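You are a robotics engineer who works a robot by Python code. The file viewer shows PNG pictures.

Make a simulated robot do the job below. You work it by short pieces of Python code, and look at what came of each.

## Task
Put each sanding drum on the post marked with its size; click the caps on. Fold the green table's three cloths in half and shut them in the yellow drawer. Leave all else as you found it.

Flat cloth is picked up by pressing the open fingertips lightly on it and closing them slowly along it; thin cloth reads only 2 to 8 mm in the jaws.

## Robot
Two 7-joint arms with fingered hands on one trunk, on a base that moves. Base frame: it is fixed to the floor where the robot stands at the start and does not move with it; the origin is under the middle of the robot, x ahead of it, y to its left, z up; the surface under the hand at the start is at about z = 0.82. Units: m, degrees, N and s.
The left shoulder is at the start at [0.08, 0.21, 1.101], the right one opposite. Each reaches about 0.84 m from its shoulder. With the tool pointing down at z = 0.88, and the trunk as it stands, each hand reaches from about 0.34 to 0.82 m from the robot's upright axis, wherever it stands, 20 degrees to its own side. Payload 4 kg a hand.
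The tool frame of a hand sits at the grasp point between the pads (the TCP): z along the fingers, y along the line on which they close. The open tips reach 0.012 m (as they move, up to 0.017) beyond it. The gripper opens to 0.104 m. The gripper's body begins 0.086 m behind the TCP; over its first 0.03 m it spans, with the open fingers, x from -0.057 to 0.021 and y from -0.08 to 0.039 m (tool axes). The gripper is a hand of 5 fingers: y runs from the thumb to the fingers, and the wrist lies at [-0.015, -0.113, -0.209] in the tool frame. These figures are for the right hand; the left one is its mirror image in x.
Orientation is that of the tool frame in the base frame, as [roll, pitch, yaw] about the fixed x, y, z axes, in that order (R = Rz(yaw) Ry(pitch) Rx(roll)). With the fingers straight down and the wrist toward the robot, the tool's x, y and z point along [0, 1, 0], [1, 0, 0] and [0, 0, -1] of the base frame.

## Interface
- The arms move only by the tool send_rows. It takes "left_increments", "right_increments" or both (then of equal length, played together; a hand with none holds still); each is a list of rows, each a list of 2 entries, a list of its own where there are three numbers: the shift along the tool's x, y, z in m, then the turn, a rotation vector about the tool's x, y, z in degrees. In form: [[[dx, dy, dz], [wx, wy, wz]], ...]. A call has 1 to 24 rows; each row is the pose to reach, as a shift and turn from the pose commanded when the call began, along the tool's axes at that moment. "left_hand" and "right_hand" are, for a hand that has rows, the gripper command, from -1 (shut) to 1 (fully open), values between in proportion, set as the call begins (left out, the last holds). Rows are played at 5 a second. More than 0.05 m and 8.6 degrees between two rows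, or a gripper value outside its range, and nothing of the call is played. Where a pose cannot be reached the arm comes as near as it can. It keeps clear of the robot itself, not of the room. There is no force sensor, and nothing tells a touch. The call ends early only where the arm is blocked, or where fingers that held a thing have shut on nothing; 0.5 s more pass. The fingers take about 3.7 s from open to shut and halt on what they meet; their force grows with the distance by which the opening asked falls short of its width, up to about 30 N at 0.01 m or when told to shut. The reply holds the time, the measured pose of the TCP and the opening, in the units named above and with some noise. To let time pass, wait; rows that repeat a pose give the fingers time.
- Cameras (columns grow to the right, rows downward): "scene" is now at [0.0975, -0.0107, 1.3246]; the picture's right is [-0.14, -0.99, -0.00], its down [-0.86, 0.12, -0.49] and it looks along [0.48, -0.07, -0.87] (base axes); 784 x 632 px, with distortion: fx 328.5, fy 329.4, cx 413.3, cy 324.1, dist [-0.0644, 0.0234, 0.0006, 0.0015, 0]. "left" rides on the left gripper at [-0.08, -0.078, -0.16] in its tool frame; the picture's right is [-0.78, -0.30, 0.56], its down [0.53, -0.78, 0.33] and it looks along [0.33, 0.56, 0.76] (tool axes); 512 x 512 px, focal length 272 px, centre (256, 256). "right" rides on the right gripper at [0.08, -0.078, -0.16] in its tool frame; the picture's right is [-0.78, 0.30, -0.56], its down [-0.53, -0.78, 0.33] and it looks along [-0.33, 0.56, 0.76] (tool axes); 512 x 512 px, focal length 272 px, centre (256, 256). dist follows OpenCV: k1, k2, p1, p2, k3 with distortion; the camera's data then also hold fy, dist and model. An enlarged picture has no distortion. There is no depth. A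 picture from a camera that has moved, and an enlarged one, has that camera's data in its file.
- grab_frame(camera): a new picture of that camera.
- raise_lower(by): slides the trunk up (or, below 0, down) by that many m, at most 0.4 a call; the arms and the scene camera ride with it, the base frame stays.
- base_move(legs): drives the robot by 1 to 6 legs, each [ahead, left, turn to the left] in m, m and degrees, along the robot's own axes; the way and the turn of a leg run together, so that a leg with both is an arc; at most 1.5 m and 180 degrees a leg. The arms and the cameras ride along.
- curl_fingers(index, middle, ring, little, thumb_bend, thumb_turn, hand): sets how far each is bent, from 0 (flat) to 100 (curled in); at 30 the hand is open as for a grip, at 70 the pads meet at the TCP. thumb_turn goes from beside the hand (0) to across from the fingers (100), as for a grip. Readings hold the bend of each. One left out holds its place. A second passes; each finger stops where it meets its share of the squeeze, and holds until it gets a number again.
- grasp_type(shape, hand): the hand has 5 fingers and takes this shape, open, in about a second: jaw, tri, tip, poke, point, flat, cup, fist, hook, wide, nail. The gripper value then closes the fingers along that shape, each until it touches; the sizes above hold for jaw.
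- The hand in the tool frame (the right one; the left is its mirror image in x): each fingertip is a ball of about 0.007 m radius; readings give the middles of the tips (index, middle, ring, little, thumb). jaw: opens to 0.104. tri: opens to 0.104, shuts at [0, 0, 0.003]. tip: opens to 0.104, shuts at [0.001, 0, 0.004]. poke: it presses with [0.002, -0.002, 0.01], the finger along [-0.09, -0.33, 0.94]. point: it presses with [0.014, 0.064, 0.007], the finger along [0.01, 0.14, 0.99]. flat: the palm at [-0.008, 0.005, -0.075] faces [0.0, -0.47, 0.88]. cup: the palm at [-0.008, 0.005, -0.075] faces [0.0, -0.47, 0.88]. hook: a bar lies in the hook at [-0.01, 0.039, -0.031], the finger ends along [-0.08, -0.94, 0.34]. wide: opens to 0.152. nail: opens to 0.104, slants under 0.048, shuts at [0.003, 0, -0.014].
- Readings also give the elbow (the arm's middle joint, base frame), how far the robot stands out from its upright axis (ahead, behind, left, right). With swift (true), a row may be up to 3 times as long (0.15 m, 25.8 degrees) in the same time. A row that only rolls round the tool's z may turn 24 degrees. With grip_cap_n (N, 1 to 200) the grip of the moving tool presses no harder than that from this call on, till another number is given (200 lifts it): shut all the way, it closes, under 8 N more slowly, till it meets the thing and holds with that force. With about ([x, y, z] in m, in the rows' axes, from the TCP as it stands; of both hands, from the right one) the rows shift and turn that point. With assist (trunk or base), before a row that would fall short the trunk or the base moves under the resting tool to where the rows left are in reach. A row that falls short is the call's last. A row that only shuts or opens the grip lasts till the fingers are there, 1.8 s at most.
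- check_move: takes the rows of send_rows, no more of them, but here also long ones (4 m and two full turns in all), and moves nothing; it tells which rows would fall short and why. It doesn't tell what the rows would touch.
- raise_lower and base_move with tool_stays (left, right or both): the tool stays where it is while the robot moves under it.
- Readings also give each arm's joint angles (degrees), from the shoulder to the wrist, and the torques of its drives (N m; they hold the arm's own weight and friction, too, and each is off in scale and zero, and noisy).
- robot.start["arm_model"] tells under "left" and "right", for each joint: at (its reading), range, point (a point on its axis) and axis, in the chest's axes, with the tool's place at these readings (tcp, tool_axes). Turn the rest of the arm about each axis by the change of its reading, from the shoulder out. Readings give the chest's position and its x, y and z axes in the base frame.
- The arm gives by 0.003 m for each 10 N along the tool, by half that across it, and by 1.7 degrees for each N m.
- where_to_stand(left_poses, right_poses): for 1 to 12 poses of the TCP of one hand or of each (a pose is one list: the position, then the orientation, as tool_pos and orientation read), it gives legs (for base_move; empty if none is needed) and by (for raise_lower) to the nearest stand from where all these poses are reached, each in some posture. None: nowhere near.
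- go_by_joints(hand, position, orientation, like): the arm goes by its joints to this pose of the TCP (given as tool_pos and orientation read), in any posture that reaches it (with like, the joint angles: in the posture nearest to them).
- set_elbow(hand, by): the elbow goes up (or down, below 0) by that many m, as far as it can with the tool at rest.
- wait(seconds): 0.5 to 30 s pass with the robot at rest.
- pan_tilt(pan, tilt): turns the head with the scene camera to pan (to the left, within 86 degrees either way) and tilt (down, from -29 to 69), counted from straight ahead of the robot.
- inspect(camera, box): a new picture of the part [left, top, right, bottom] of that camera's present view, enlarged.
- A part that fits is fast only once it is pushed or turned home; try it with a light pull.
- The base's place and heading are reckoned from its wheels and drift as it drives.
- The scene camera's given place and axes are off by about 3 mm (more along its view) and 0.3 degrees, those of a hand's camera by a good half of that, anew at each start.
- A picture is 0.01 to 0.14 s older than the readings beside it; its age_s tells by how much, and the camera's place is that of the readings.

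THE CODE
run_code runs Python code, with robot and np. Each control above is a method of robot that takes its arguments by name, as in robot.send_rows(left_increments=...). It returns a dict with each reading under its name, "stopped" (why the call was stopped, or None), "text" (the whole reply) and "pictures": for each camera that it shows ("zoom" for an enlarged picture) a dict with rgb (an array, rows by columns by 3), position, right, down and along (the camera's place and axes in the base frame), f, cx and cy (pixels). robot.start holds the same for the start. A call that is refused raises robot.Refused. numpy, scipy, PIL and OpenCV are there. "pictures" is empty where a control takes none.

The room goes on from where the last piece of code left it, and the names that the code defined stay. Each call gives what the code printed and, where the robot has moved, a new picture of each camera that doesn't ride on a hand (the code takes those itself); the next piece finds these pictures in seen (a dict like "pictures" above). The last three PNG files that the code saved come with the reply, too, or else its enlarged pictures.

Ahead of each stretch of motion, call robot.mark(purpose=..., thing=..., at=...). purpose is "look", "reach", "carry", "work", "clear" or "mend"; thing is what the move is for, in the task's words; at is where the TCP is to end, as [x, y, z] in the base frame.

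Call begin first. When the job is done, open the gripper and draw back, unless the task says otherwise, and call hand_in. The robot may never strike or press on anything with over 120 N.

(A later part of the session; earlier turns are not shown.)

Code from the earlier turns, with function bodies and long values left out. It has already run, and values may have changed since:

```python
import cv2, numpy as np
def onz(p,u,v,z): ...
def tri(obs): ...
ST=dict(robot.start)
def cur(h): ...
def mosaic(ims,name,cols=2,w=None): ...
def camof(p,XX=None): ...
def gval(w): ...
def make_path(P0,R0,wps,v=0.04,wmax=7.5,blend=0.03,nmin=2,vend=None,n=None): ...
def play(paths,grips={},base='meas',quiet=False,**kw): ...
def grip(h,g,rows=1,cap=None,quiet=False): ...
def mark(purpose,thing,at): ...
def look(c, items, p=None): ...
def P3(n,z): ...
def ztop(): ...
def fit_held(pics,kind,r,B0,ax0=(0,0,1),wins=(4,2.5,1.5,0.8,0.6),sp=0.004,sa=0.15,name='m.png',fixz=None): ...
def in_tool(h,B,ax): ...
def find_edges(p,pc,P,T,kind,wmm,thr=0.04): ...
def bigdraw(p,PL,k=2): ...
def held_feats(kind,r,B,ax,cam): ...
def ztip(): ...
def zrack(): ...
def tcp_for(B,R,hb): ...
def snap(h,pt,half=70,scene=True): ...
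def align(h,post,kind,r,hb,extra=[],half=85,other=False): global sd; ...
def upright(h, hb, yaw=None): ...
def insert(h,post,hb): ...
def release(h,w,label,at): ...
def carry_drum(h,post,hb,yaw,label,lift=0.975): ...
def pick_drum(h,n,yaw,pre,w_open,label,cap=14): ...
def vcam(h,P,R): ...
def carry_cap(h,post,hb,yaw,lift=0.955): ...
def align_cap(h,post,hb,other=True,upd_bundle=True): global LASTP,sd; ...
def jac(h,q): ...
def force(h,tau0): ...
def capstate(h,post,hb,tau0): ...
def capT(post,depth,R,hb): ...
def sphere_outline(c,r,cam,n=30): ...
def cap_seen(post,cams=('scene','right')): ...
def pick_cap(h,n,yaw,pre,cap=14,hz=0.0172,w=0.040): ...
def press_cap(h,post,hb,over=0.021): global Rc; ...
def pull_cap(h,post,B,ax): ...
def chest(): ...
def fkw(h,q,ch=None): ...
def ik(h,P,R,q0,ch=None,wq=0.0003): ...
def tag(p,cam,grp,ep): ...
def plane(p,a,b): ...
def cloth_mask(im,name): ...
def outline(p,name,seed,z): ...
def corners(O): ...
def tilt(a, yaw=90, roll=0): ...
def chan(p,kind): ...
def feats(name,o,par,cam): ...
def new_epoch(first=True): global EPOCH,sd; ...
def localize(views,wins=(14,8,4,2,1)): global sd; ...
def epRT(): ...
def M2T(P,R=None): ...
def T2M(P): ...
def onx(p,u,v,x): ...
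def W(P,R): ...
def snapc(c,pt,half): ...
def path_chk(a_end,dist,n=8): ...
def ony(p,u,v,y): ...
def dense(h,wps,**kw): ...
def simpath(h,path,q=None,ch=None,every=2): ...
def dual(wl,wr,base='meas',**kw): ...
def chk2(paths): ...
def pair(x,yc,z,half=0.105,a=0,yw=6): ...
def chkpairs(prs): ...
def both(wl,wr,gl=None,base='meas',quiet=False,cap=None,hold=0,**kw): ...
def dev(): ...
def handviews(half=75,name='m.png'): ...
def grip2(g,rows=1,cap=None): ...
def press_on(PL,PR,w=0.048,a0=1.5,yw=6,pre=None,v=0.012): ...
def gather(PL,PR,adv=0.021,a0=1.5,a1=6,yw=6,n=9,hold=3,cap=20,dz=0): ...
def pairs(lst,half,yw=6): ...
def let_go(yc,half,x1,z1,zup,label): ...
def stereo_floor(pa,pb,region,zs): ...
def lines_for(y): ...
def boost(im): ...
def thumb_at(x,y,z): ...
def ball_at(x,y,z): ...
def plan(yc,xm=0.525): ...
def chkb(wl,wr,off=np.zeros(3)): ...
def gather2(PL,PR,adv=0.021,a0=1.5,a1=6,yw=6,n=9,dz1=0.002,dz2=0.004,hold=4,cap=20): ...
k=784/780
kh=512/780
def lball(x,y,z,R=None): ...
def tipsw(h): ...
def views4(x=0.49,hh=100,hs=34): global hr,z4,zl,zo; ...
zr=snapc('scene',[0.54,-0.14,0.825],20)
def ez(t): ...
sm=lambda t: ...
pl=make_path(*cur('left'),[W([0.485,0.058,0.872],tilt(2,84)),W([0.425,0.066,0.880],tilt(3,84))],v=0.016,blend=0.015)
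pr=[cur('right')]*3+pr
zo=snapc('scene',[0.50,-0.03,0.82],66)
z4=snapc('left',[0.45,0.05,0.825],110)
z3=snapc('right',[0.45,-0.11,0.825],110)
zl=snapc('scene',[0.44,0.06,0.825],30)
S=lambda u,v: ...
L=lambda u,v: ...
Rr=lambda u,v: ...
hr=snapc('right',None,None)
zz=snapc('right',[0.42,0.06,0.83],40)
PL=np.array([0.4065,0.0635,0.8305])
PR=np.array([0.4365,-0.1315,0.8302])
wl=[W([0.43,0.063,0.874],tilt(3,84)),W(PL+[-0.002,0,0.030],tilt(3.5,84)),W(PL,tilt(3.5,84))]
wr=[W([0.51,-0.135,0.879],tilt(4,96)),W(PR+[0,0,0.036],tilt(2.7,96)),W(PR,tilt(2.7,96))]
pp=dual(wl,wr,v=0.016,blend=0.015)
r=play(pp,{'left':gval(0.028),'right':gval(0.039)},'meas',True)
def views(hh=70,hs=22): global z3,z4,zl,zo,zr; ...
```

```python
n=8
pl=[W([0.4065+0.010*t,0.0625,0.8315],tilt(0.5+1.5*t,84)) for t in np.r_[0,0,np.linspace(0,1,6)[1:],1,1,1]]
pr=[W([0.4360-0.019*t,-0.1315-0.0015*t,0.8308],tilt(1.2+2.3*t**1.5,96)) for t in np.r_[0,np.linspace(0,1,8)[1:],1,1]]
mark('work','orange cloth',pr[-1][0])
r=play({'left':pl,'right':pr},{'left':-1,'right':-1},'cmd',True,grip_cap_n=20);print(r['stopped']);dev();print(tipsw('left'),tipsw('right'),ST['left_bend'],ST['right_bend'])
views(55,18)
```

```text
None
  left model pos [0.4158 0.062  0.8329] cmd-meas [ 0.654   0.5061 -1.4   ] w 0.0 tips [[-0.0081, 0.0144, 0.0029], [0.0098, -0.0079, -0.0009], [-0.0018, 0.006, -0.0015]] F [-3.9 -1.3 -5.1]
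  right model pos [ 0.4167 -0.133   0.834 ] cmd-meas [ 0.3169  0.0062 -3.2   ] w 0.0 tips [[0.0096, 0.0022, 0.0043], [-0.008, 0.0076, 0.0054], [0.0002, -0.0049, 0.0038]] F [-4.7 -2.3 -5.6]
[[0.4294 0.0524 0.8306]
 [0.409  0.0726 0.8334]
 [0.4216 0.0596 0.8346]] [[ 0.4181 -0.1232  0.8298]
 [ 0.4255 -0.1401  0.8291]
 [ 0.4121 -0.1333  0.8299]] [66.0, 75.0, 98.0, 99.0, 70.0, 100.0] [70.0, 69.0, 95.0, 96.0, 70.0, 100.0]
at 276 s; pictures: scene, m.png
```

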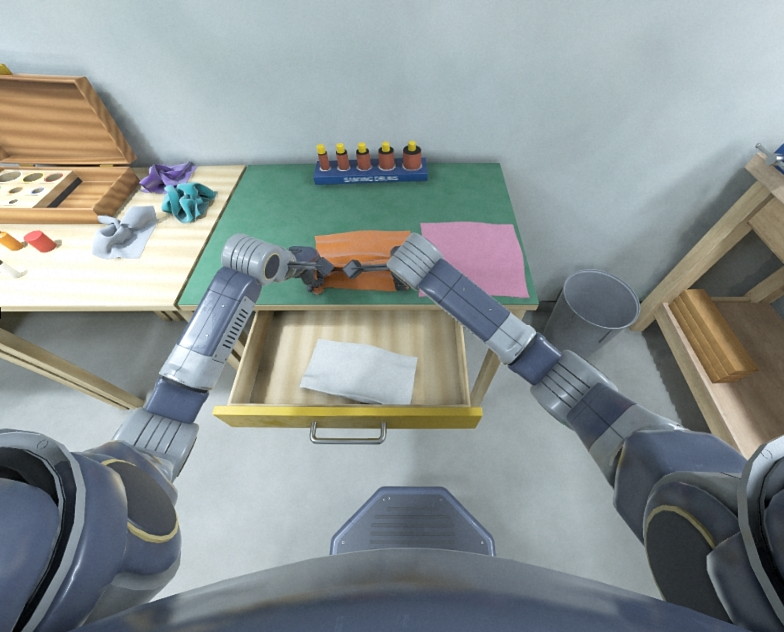

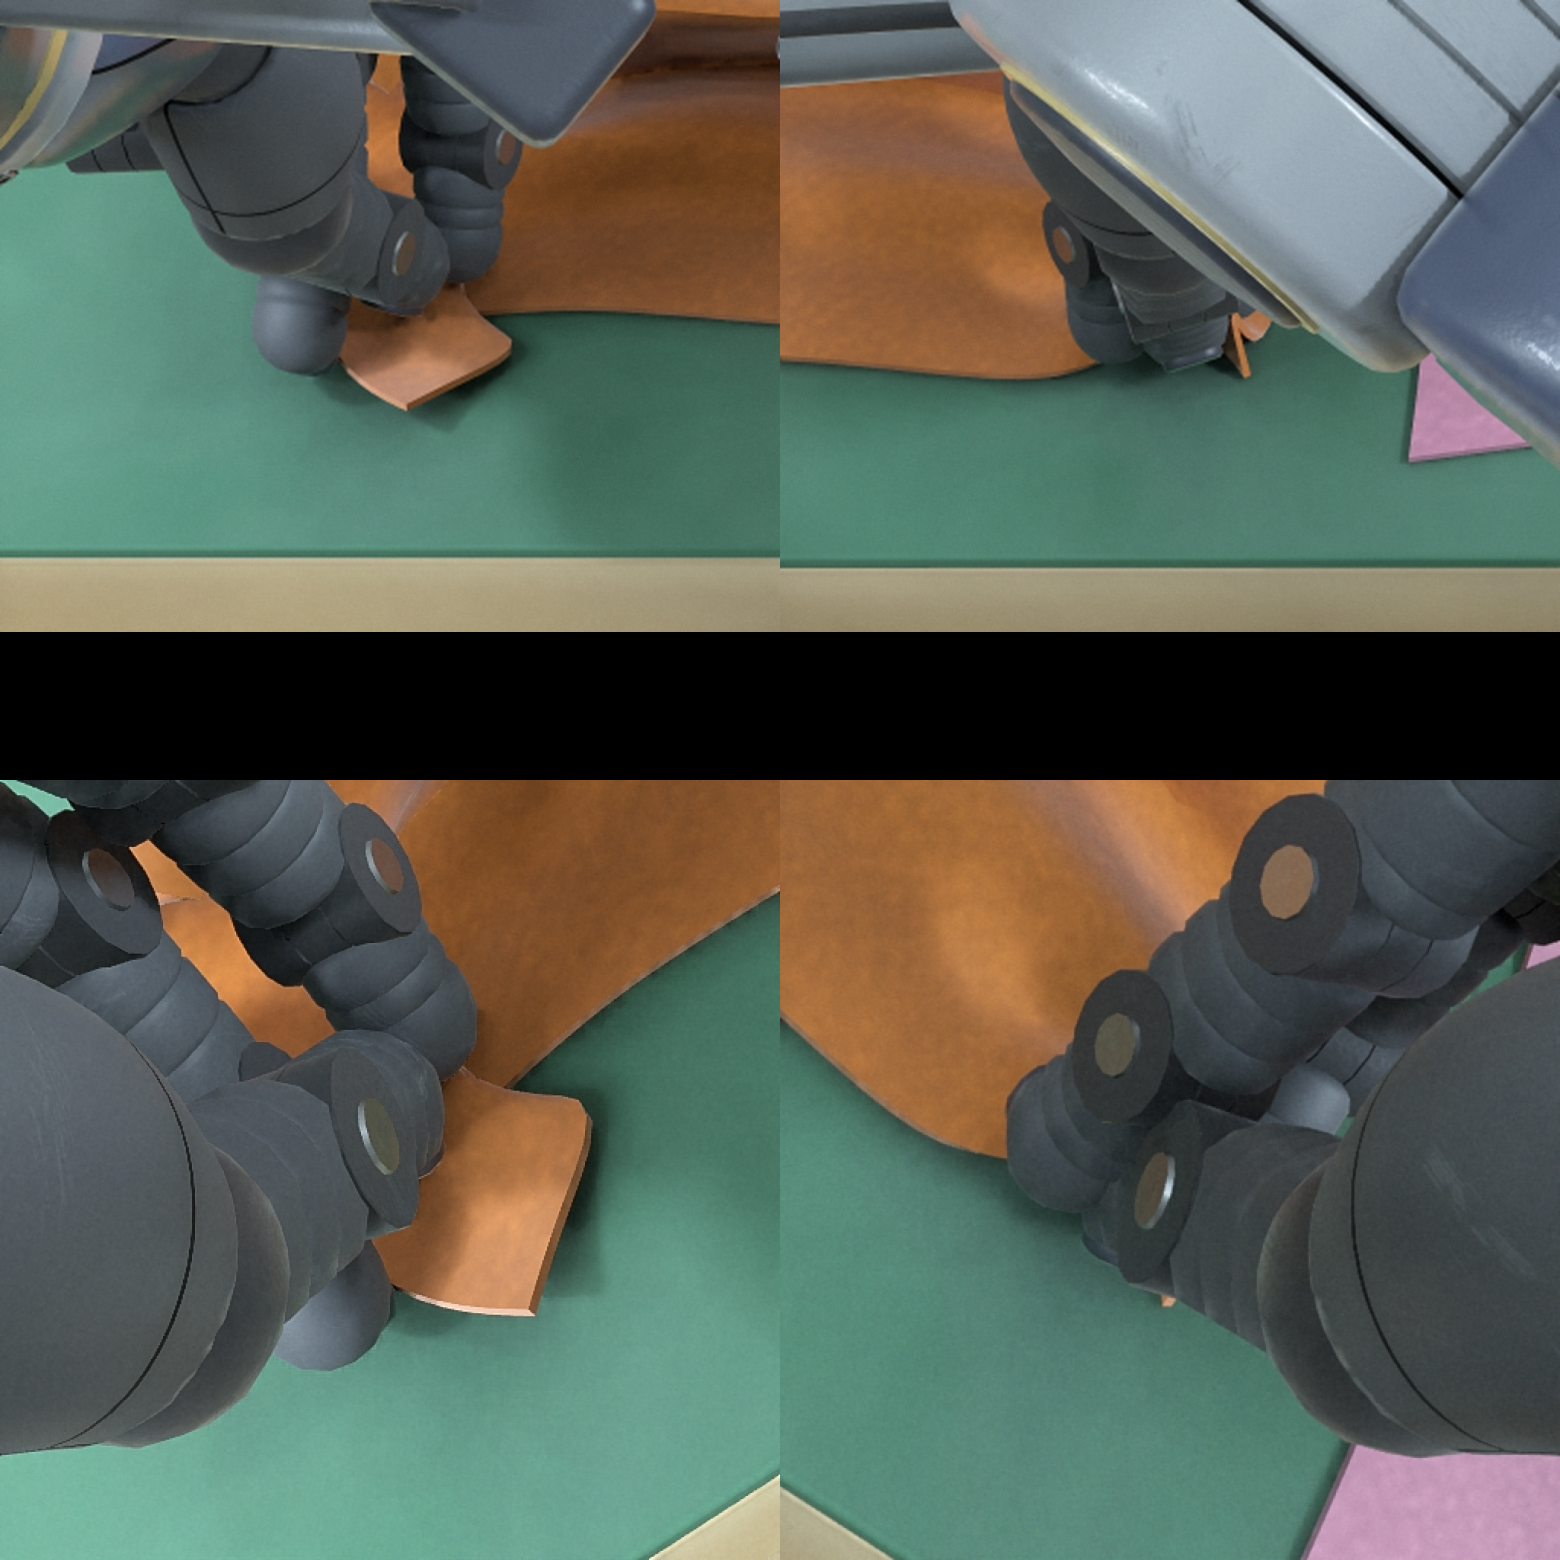

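```python
pl=make_path(*cur('left'),[W([0.414,0.063,0.866],tilt(4,84))],v=0.008)
pr=make_path(*cur('right'),[W([0.4175,-0.134,0.856],tilt(4,96))],v=0.006)
mark('mend','orange cloth',pl[-1][0])
r=play({'left':pl,'right':pr},{'left':gval(0.036)},'meas',True);print(r['stopped'],len(pl),len(pr));dev();print(ST['left_bend'],ST['right_bend'])
views(75,24)
```

```text
None 6 6
  left model pos [0.4142 0.0635 0.8647] cmd-meas [-0.2433 -0.4807  1.3   ] w 0.0338 tips [[-0.0078, 0.025, 0.0044], [0.0079, 0.0257, 0.0033], [-0.0004, -0.0259, 0.0023]] F [-3.3 -2.  -2.6]
  right model pos [ 0.4178 -0.134   0.8527] cmd-meas [-0.2885  0.0035  3.3   ] w 0.0 tips [[0.0081, -0.0031, 0.0027], [-0.0095, 0.0055, 0.0046], [-0.0013, -0.002, 0.0019]] F [-7.  -2.2  2.5]
[57.0, 56.0, 95.0, 96.0, 58.0, 100.0] [72.0, 70.0, 100.0, 100.0, 70.0, 100.0]
at 281 s; pictures: scene, m.png
```

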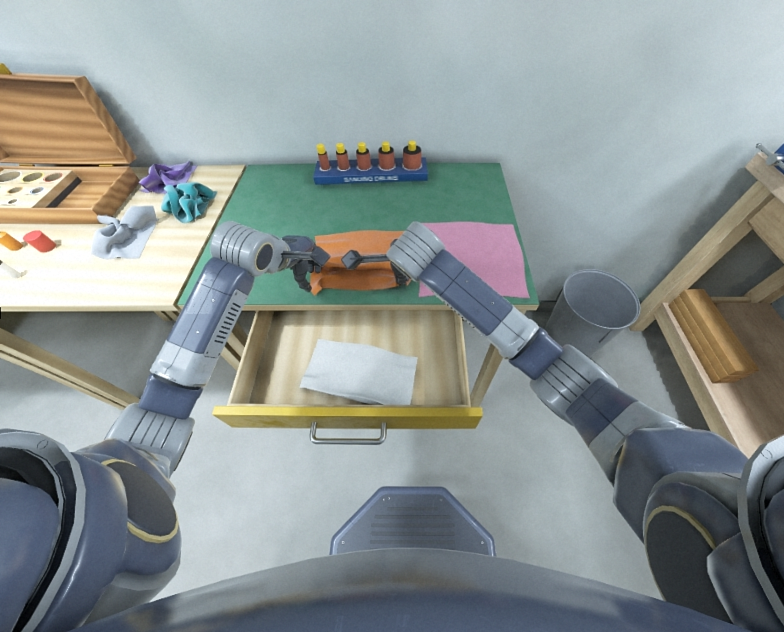

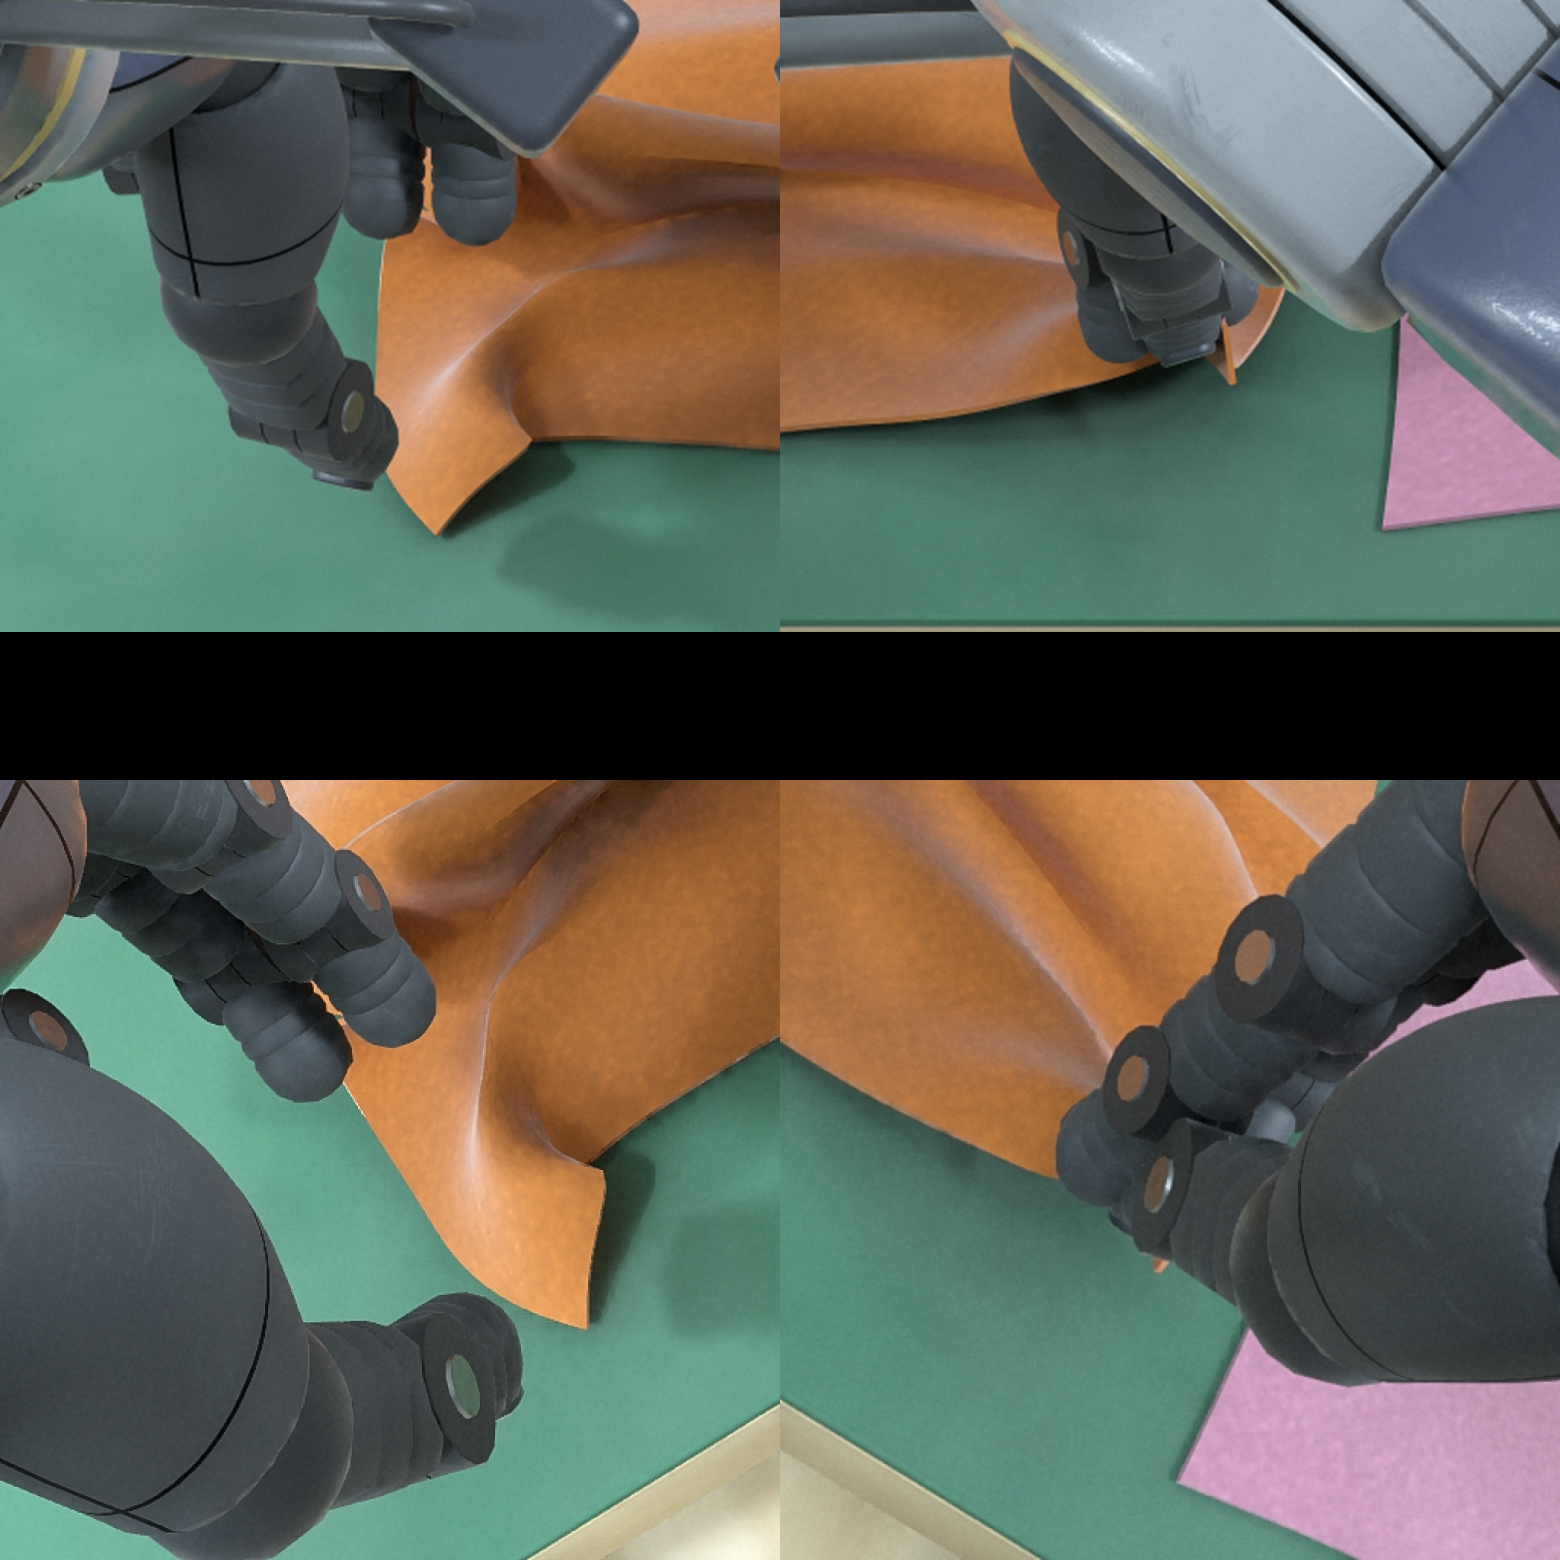

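```python
S=lambda u,v:(camof(zl),u*k,v*k);L=lambda u,v:(camof(z4),u*kh,(v-780)*kh)
print('tip',tri([S(437,536),L(588,1329)]))
print('lip',tri([S(531,440),L(604,1170)]))
for u,v in[(500,1295),(440,1235),(345,1085),(640,1125),(775,1040),(475,1150),(490,1000)]: print((u,v),onz(*L(u,v),0.8222))
print(tipsw('right'))
print('rtip',onz(camof(zr),(1234-780)*k,384*k,0.845))
```

```text
tip (array([0.3968, 0.0639, 0.8212]), [0.0005973926936060556, 0.0005973926936061383])
lip (array([0.4126, 0.048 , 0.8286]), [0.0008795760504922659, 0.0008795760504922939])
(500, 1295) [0.4086 0.0734 0.8222]
(440, 1235) [0.423  0.0785 0.8222]
(345, 1085) [0.4581 0.0835 0.8222]
(640, 1125) [0.4185 0.0404 0.8222]
(775, 1040) [0.4171 0.0161 0.8222]
(475, 1150) [0.4319 0.0665 0.8222]
(490, 1000) [0.4537 0.052  0.8222]
[[ 0.4141 -0.1262  0.8498]
 [ 0.4245 -0.1429  0.8484]
 [ 0.4161 -0.1355  0.8507]]
rtip [ 0.4052 -0.1449  0.845 ]
at 281 s; pictures: none, as the robot has not moved
```

```python
Rl=tilt(16,84);THl=np.array(ST['left_fingertips'][4])
w=[lball(0.410,0.065,0.846),lball(0.411,0.065,0.8288)]
p1=make_path(*cur('left'),w,v=0.014,blend=0.008)
p2=make_path(*w[-1],[lball(0.428,0.089,0.8290)],v=0.007)
p3=make_path(*p2[-1],[lball(0.426,0.089,0.842),W([0.428,0.078,0.858],tilt(4,84))],v=0.014,blend=0.006)
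mark('mend','orange cloth',p2[-1][0])
r=play({'left':p1+p2+p3},{},'meas',True);print(r['stopped'],len(p1+p2+p3));dev()
views(80,26)
```

```text
None 16
  left model pos [0.4277 0.0777 0.8584] cmd-meas [ 0.3361  0.3448 -0.4   ] w 0.0359 tips [[-0.0077, 0.024, 0.0037], [0.0079, 0.0257, 0.0033], [-0.0004, -0.0259, 0.0023]] F [-1.8 -2.3 -1.7]
  right model pos [ 0.4177 -0.1341  0.8529] cmd-meas [-0.1885  0.1035  3.1   ] w 0.0 tips [[0.0078, -0.0013, 0.0023], [-0.0102, 0.0056, 0.0046], [-0.0004, -0.0008, 0.0023]] F [-7.  -1.6  1.3]
at 285 s; pictures: scene, m.png
```

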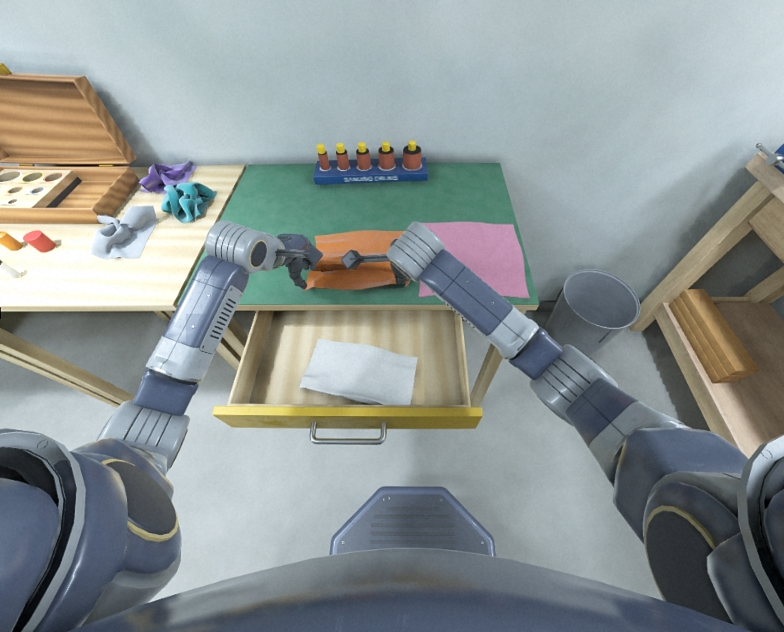

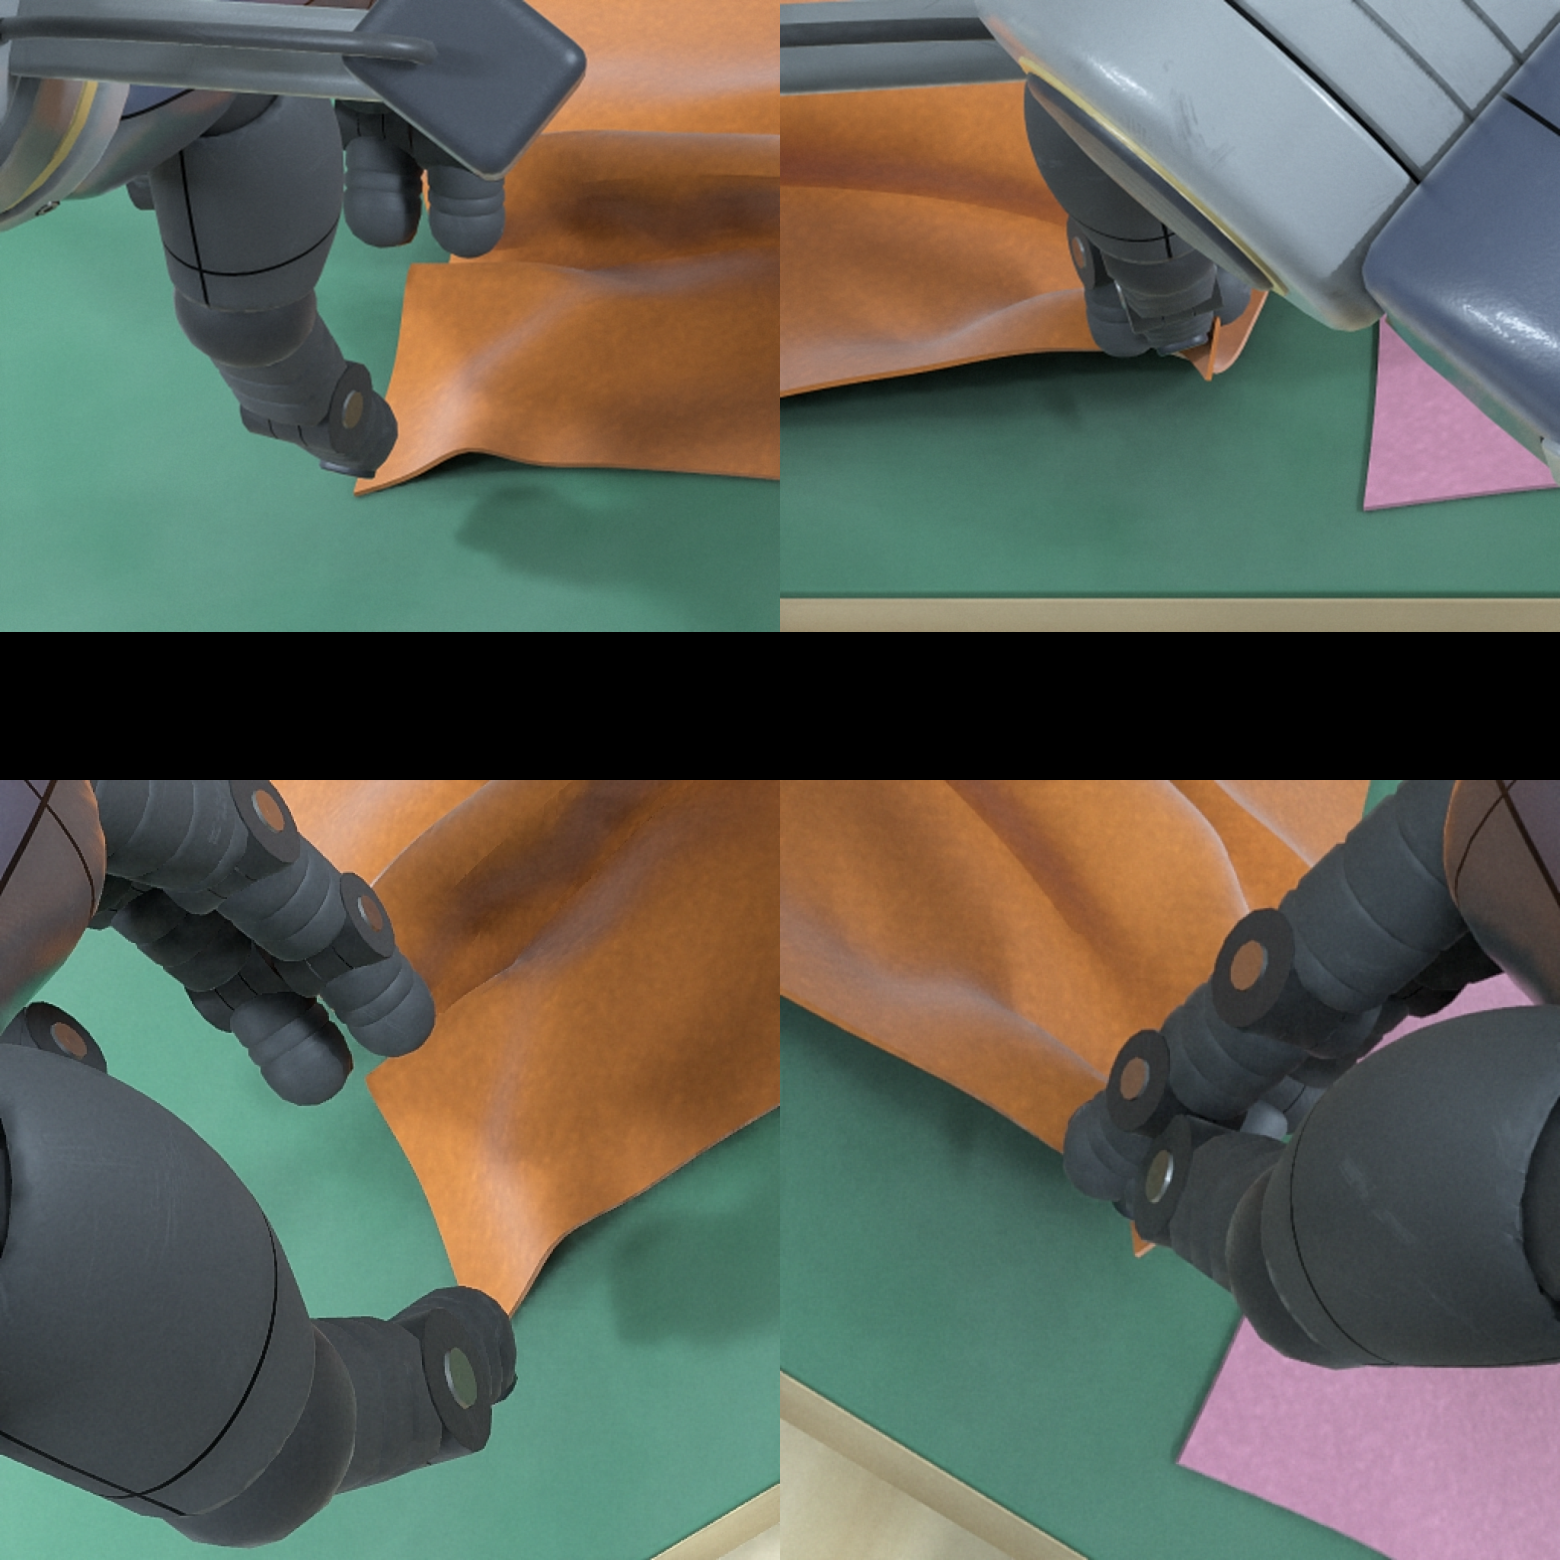

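```python
print('tip',onz(*S(355,494),0.8215))
print('arch',tri([S(468,451),L(557,1243)]))
for u,v in[(367,1080),(410,1165),(458,1283),(512,1313),(640,1190),(775,1107)]: print((u,v),onz(*L(u,v),0.8222))
print('pleat',tri([S(411,265),L(367,1080)]))
print(ST['left_fingertips'],ST['right_bend'])
```

```text
tip [0.4114 0.0925 0.8215]
arch (array([0.4172, 0.0704, 0.8274]), [1.720522220485681e-05, 1.7205222204775798e-05])
(367, 1080) [0.4671 0.0906 0.8222]
(410, 1165) [0.4471 0.0897 0.8222]
(458, 1283) [0.4237 0.0906 0.8222]
(512, 1313) [0.4143 0.0842 0.8222]
(640, 1190) [0.419  0.0561 0.8222]
(775, 1107) [0.4176 0.0318 0.8222]
pleat (array([0.4599, 0.0869, 0.8326]), [0.0006821196536188482, 0.0006821196536188446])
[[-0.0077, 0.024, 0.0037], [0.0079, 0.0257, 0.0033], [0.0249, -0.0072, -0.0545], [0.0354, -0.0087, -0.0621], [-0.0004, -0.0259, 0.0023]] [71.0, 70.0, 100.0, 100.0, 70.0, 100.0]
at 285 s; pictures: none, as the robot has not moved
```

```python
def fing(x,y,z,a,yaw,yf=0.025,zt=0.0036):
    R=tilt(a,yaw);return W(np.array([x,y,z])-R@np.array([0,yf,zt]),R)
yL=0.0705
w0=[fing(0.443,yL,0.842,0,84),fing(0.442,yL,0.8280,-0.5,84)]
p1=make_path(*cur('left'),w0,v=0.011,blend=0.005)
seq=[(0.438,-0.5),(0.431,-0.5),(0.423,-0.5),(0.415,-0.5),(0.408,1),(0.402,5),(0.397,11),(0.392,18),(0.388,25),(0.384,31),(0.381,36),(0.380,38)]
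p2=[fing(x,yL,0.8280,a,84) for x,a in seq]
for (x,a),(P,R) in zip(seq,p2): print(x,a,T2M(P+R@np.array([0,-0.0259,0.0023])))
PR0=T2M(cur('right')[0])
pr=[cur('right')]*len(p1)+[W(PR0+[(x-0.442)*0.75,0,0],tilt(4,96)) for x,a in seq]
print(chk2({'left':p1+p2,'right':pr}),len(p1+p2))
q=simpath('left',p1+p2,every=4)
```

```text
0.438 -0.5 [0.3874 0.0758 0.8297]
0.431 -0.5 [0.3804 0.0758 0.8297]
0.423 -0.5 [0.3724 0.0758 0.8297]
0.415 -0.5 [0.3644 0.0758 0.8297]
0.408 1 [0.3574 0.0758 0.8284]
0.402 5 [0.3515 0.0758 0.8249]
0.397 11 [0.3471 0.0757 0.8196]
0.392 18 [0.3435 0.0756 0.8135]
0.388 25 [0.3416 0.0754 0.8077]
0.384 31 [0.3399 0.0751 0.8029]
0.381 36 [0.3393 0.0749 0.7991]
0.38 38 [0.3393 0.0748 0.7977]
['every row is in reach'] 17
   3 [0.417 0.075 0.835] [ 45.  44. -61.  85.  30. -70.  15.] 0.0 elb [0.046 0.214 0.948]
   7 [0.398 0.075 0.832] [ 49.  41. -63.  90.  29. -72.  14.] 0.0 elb [0.029 0.213 0.938]
   11 [0.372 0.075 0.827] [ 64.  26. -70. 101.  20. -61.   8.] 0.0 elb [-0.046  0.179  0.897]
   15 [0.359 0.075 0.816] [ 75. -13. -51. 102.  45. -37. -59.] 0.0 elb [-0.122 -0.016  0.881]
   16 [0.358 0.075 0.815] [ 74. -15. -49. 101.  51. -36. -66.] 0.0 elb [-0.124 -0.021  0.883]
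at 285 s; pictures: scene
```

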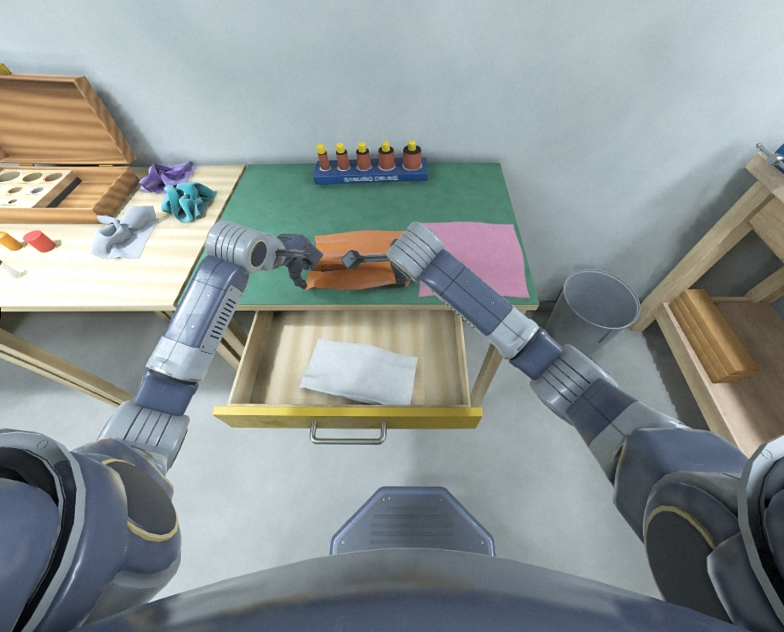

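```python
w0=[fing(0.443,yL,0.842,0,84),fing(0.442,yL,0.8276,-0.5,84)]
p1=make_path(*cur('left'),w0,v=0.011,blend=0.005)
seq=[(0.438,-0.5),(0.431,-0.5),(0.423,-0.5),(0.415,-0.5),(0.408,1),(0.402,4),(0.397,8),(0.393,13),(0.389,18),(0.386,23),(0.383,27.5),(0.381,31),(0.380,33),(0.380,34)]
p2=[fing(x,yL,0.8276,a,84) for x,a in seq]
pr=[cur('right')]*len(p1)+[W(PR0+[(x-0.442)*0.75,0,0],tilt(4,96)) for x,a in seq]
mark('work','orange cloth',p2[-1][0])
r=play({'left':p1+p2,'right':pr},{},'meas');dev();print(tipsw('left'))
views(80,26)
```

```text
t 289.2 stopped None
  left [0.359, 0.0753, 0.819] [145.5, 0.1, 83.5] w 0.0351 elb [-0.143, 0.186, 0.904] q [106.8, 25.9, -115.9, 103.1, 6.6, -20.2, 17.5]
  right [0.37, -0.1324, 0.8528] [176.0, -0.1, 95.7] w 0.0 elb [0.098, -0.397, 0.937] q [5.1, 41.2, -55.8, 87.7, 4.8, -82.0, 47.1]
  left model pos [0.359  0.0732 0.819 ] cmd-meas [-1.6046 -0.3036 -2.3953] w 0.0351 tips [[-0.009, 0.0256, 0.0043], [0.0083, 0.0254, 0.004], [-0.0004, -0.0259, 0.0023]] F [ 39.  -11.6  -9.8]
  right model pos [ 0.3711 -0.1344  0.8528] cmd-meas [0.1007 0.3467 0.1   ] w 0.0 tips [[0.0078, -0.0013, 0.0023], [-0.0102, 0.0056, 0.0046], [-0.0004, -0.0008, 0.0023]] F [-9.  -2.6  0.4]
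[[0.3814 0.0617 0.83  ]
 [0.3829 0.079  0.8301]
 [0.339  0.0749 0.8024]]
at 289 s; pictures: scene, m.png
```

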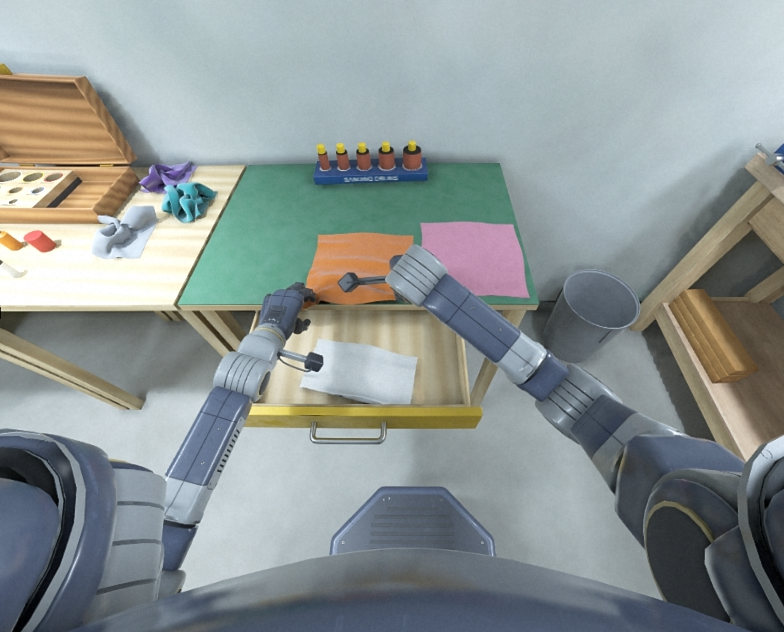

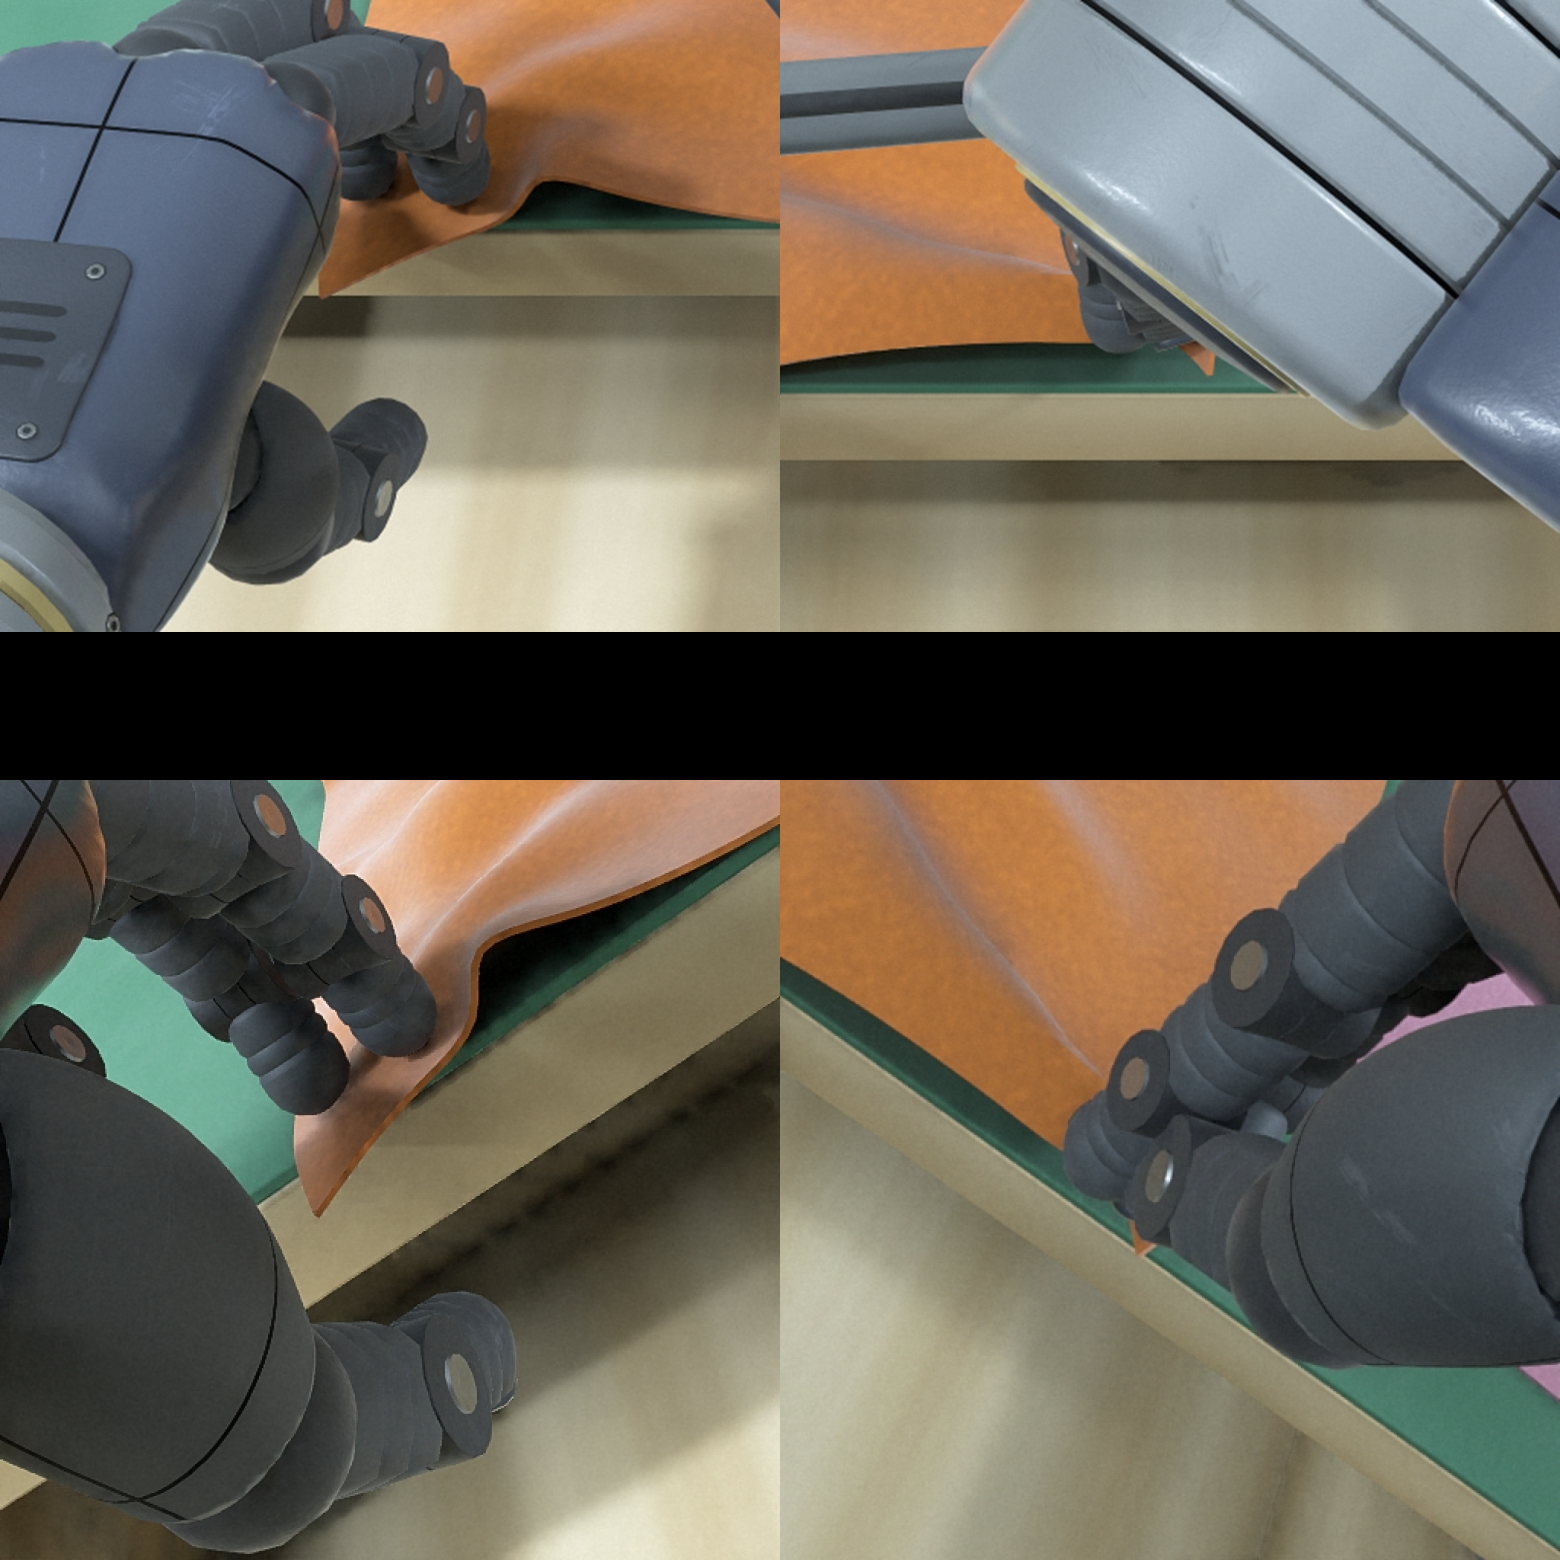

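```python
seq=[(0.382,0.833),(0.386,0.839),(0.393,0.839),(0.398,0.834),(0.399,0.8295),(0.398,0.8276),(0.394,0.8276),(0.389,0.8276),(0.384,0.8276),(0.380,0.8276),(0.379,0.8276)]
p2=[fing(x,yL+0.001,z,34,84) for x,z in seq]
PR0=T2M(cur('right')[0])
pr=[W(PR0+[-0.012*t,0,0],tilt(4,96)) for t in [0,0,0,0,0,0.1,0.3,0.55,0.8,0.95,1]]
mark('work','orange cloth',p2[-1][0])
r=play({'left':p2,'right':pr},{},'meas',True);print(r['stopped']);dev();print(tipsw('left'))
views(80,26)
```

```text
None
  left model pos [0.3575 0.0726 0.8175] cmd-meas [-1.0993  1.3017 -0.8953] w 0.0374 tips [[-0.0079, 0.0257, 0.0041], [0.0085, 0.028, 0.0039], [-0.0004, -0.0259, 0.0023]] F [ 30.7  -9.3 -11.6]
  right model pos [ 0.3589 -0.1346  0.8531] cmd-meas [ 0.2002  0.1637 -0.3   ] w 0.0 tips [[0.0078, -0.0013, 0.0023], [-0.0102, 0.0056, 0.0046], [-0.0004, -0.0008, 0.0023]] F [-9.4 -2.3 -0.7]
[[0.3801 0.0623 0.8285]
 [0.3836 0.0785 0.83  ]
 [0.3374 0.0742 0.801 ]]
at 292 s; pictures: scene, m.png
```

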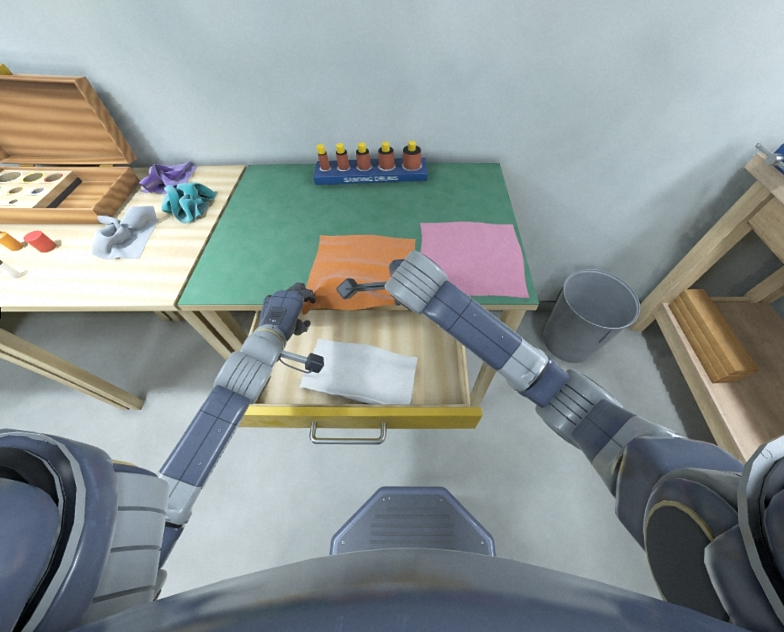

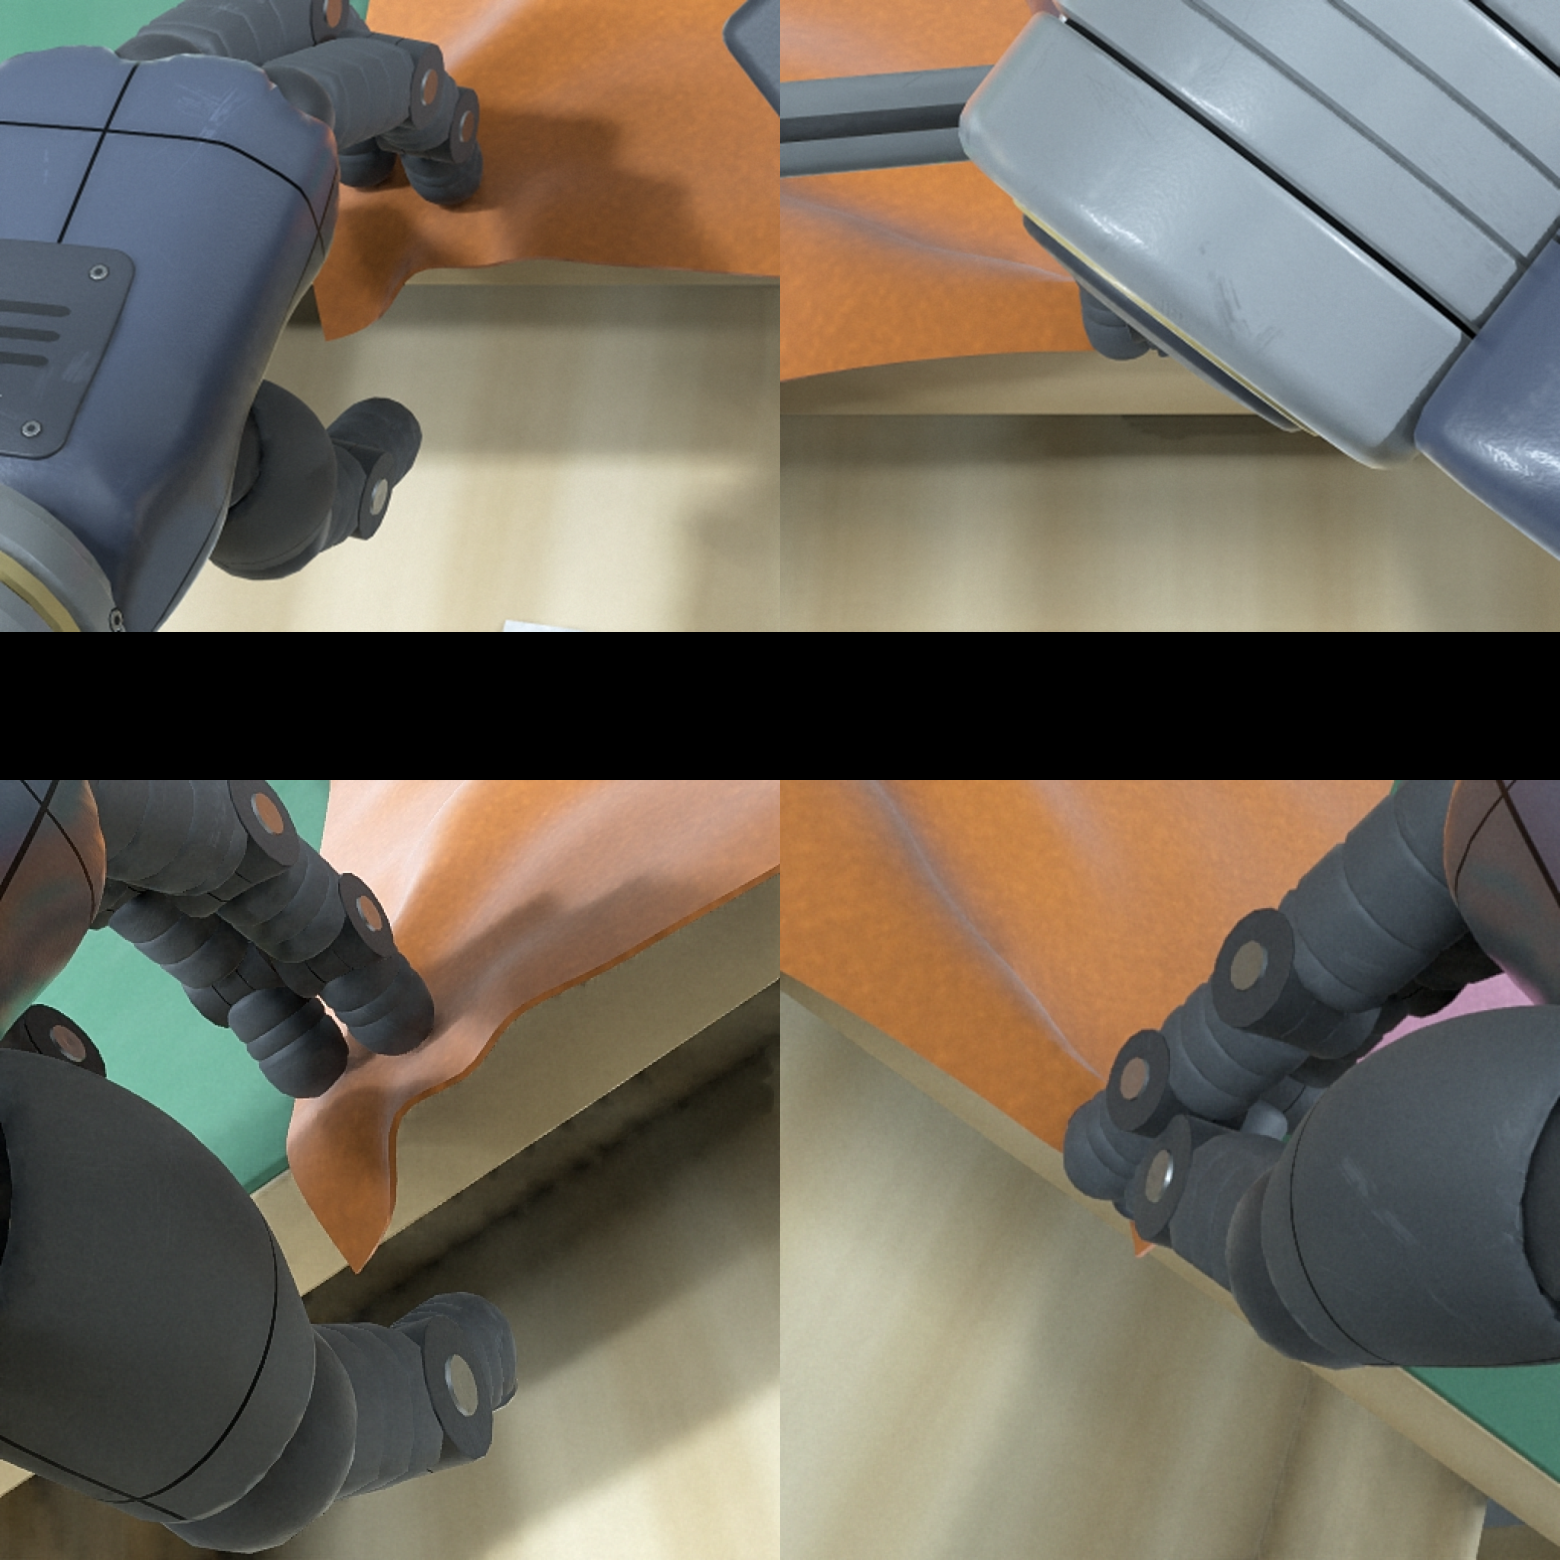

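```python
print('tip',tri([S(326,341),L(357,1274)]))
print('arch',tri([S(412,272),L(403,1105)]))
print('low',tri([S(385,315),L(392,1210)]))
print('valley',tri([S(470,267),L(470,1065)]))
```

```text
tip (array([0.3531, 0.0862, 0.8082]), [0.0007704994105055432, 0.0007704994105055121])
arch (array([0.357 , 0.0655, 0.8247]), [0.0015720387583911663, 0.0015720387583910745])
low (array([0.3561, 0.0756, 0.8121]), [0.00015853835971539203, 0.00015853835971532006])
valley (array([0.3592, 0.0553, 0.823 ]), [0.0019033379945812528, 0.0019033379945812418])
at 292 s; pictures: none, as the robot has not moved
```

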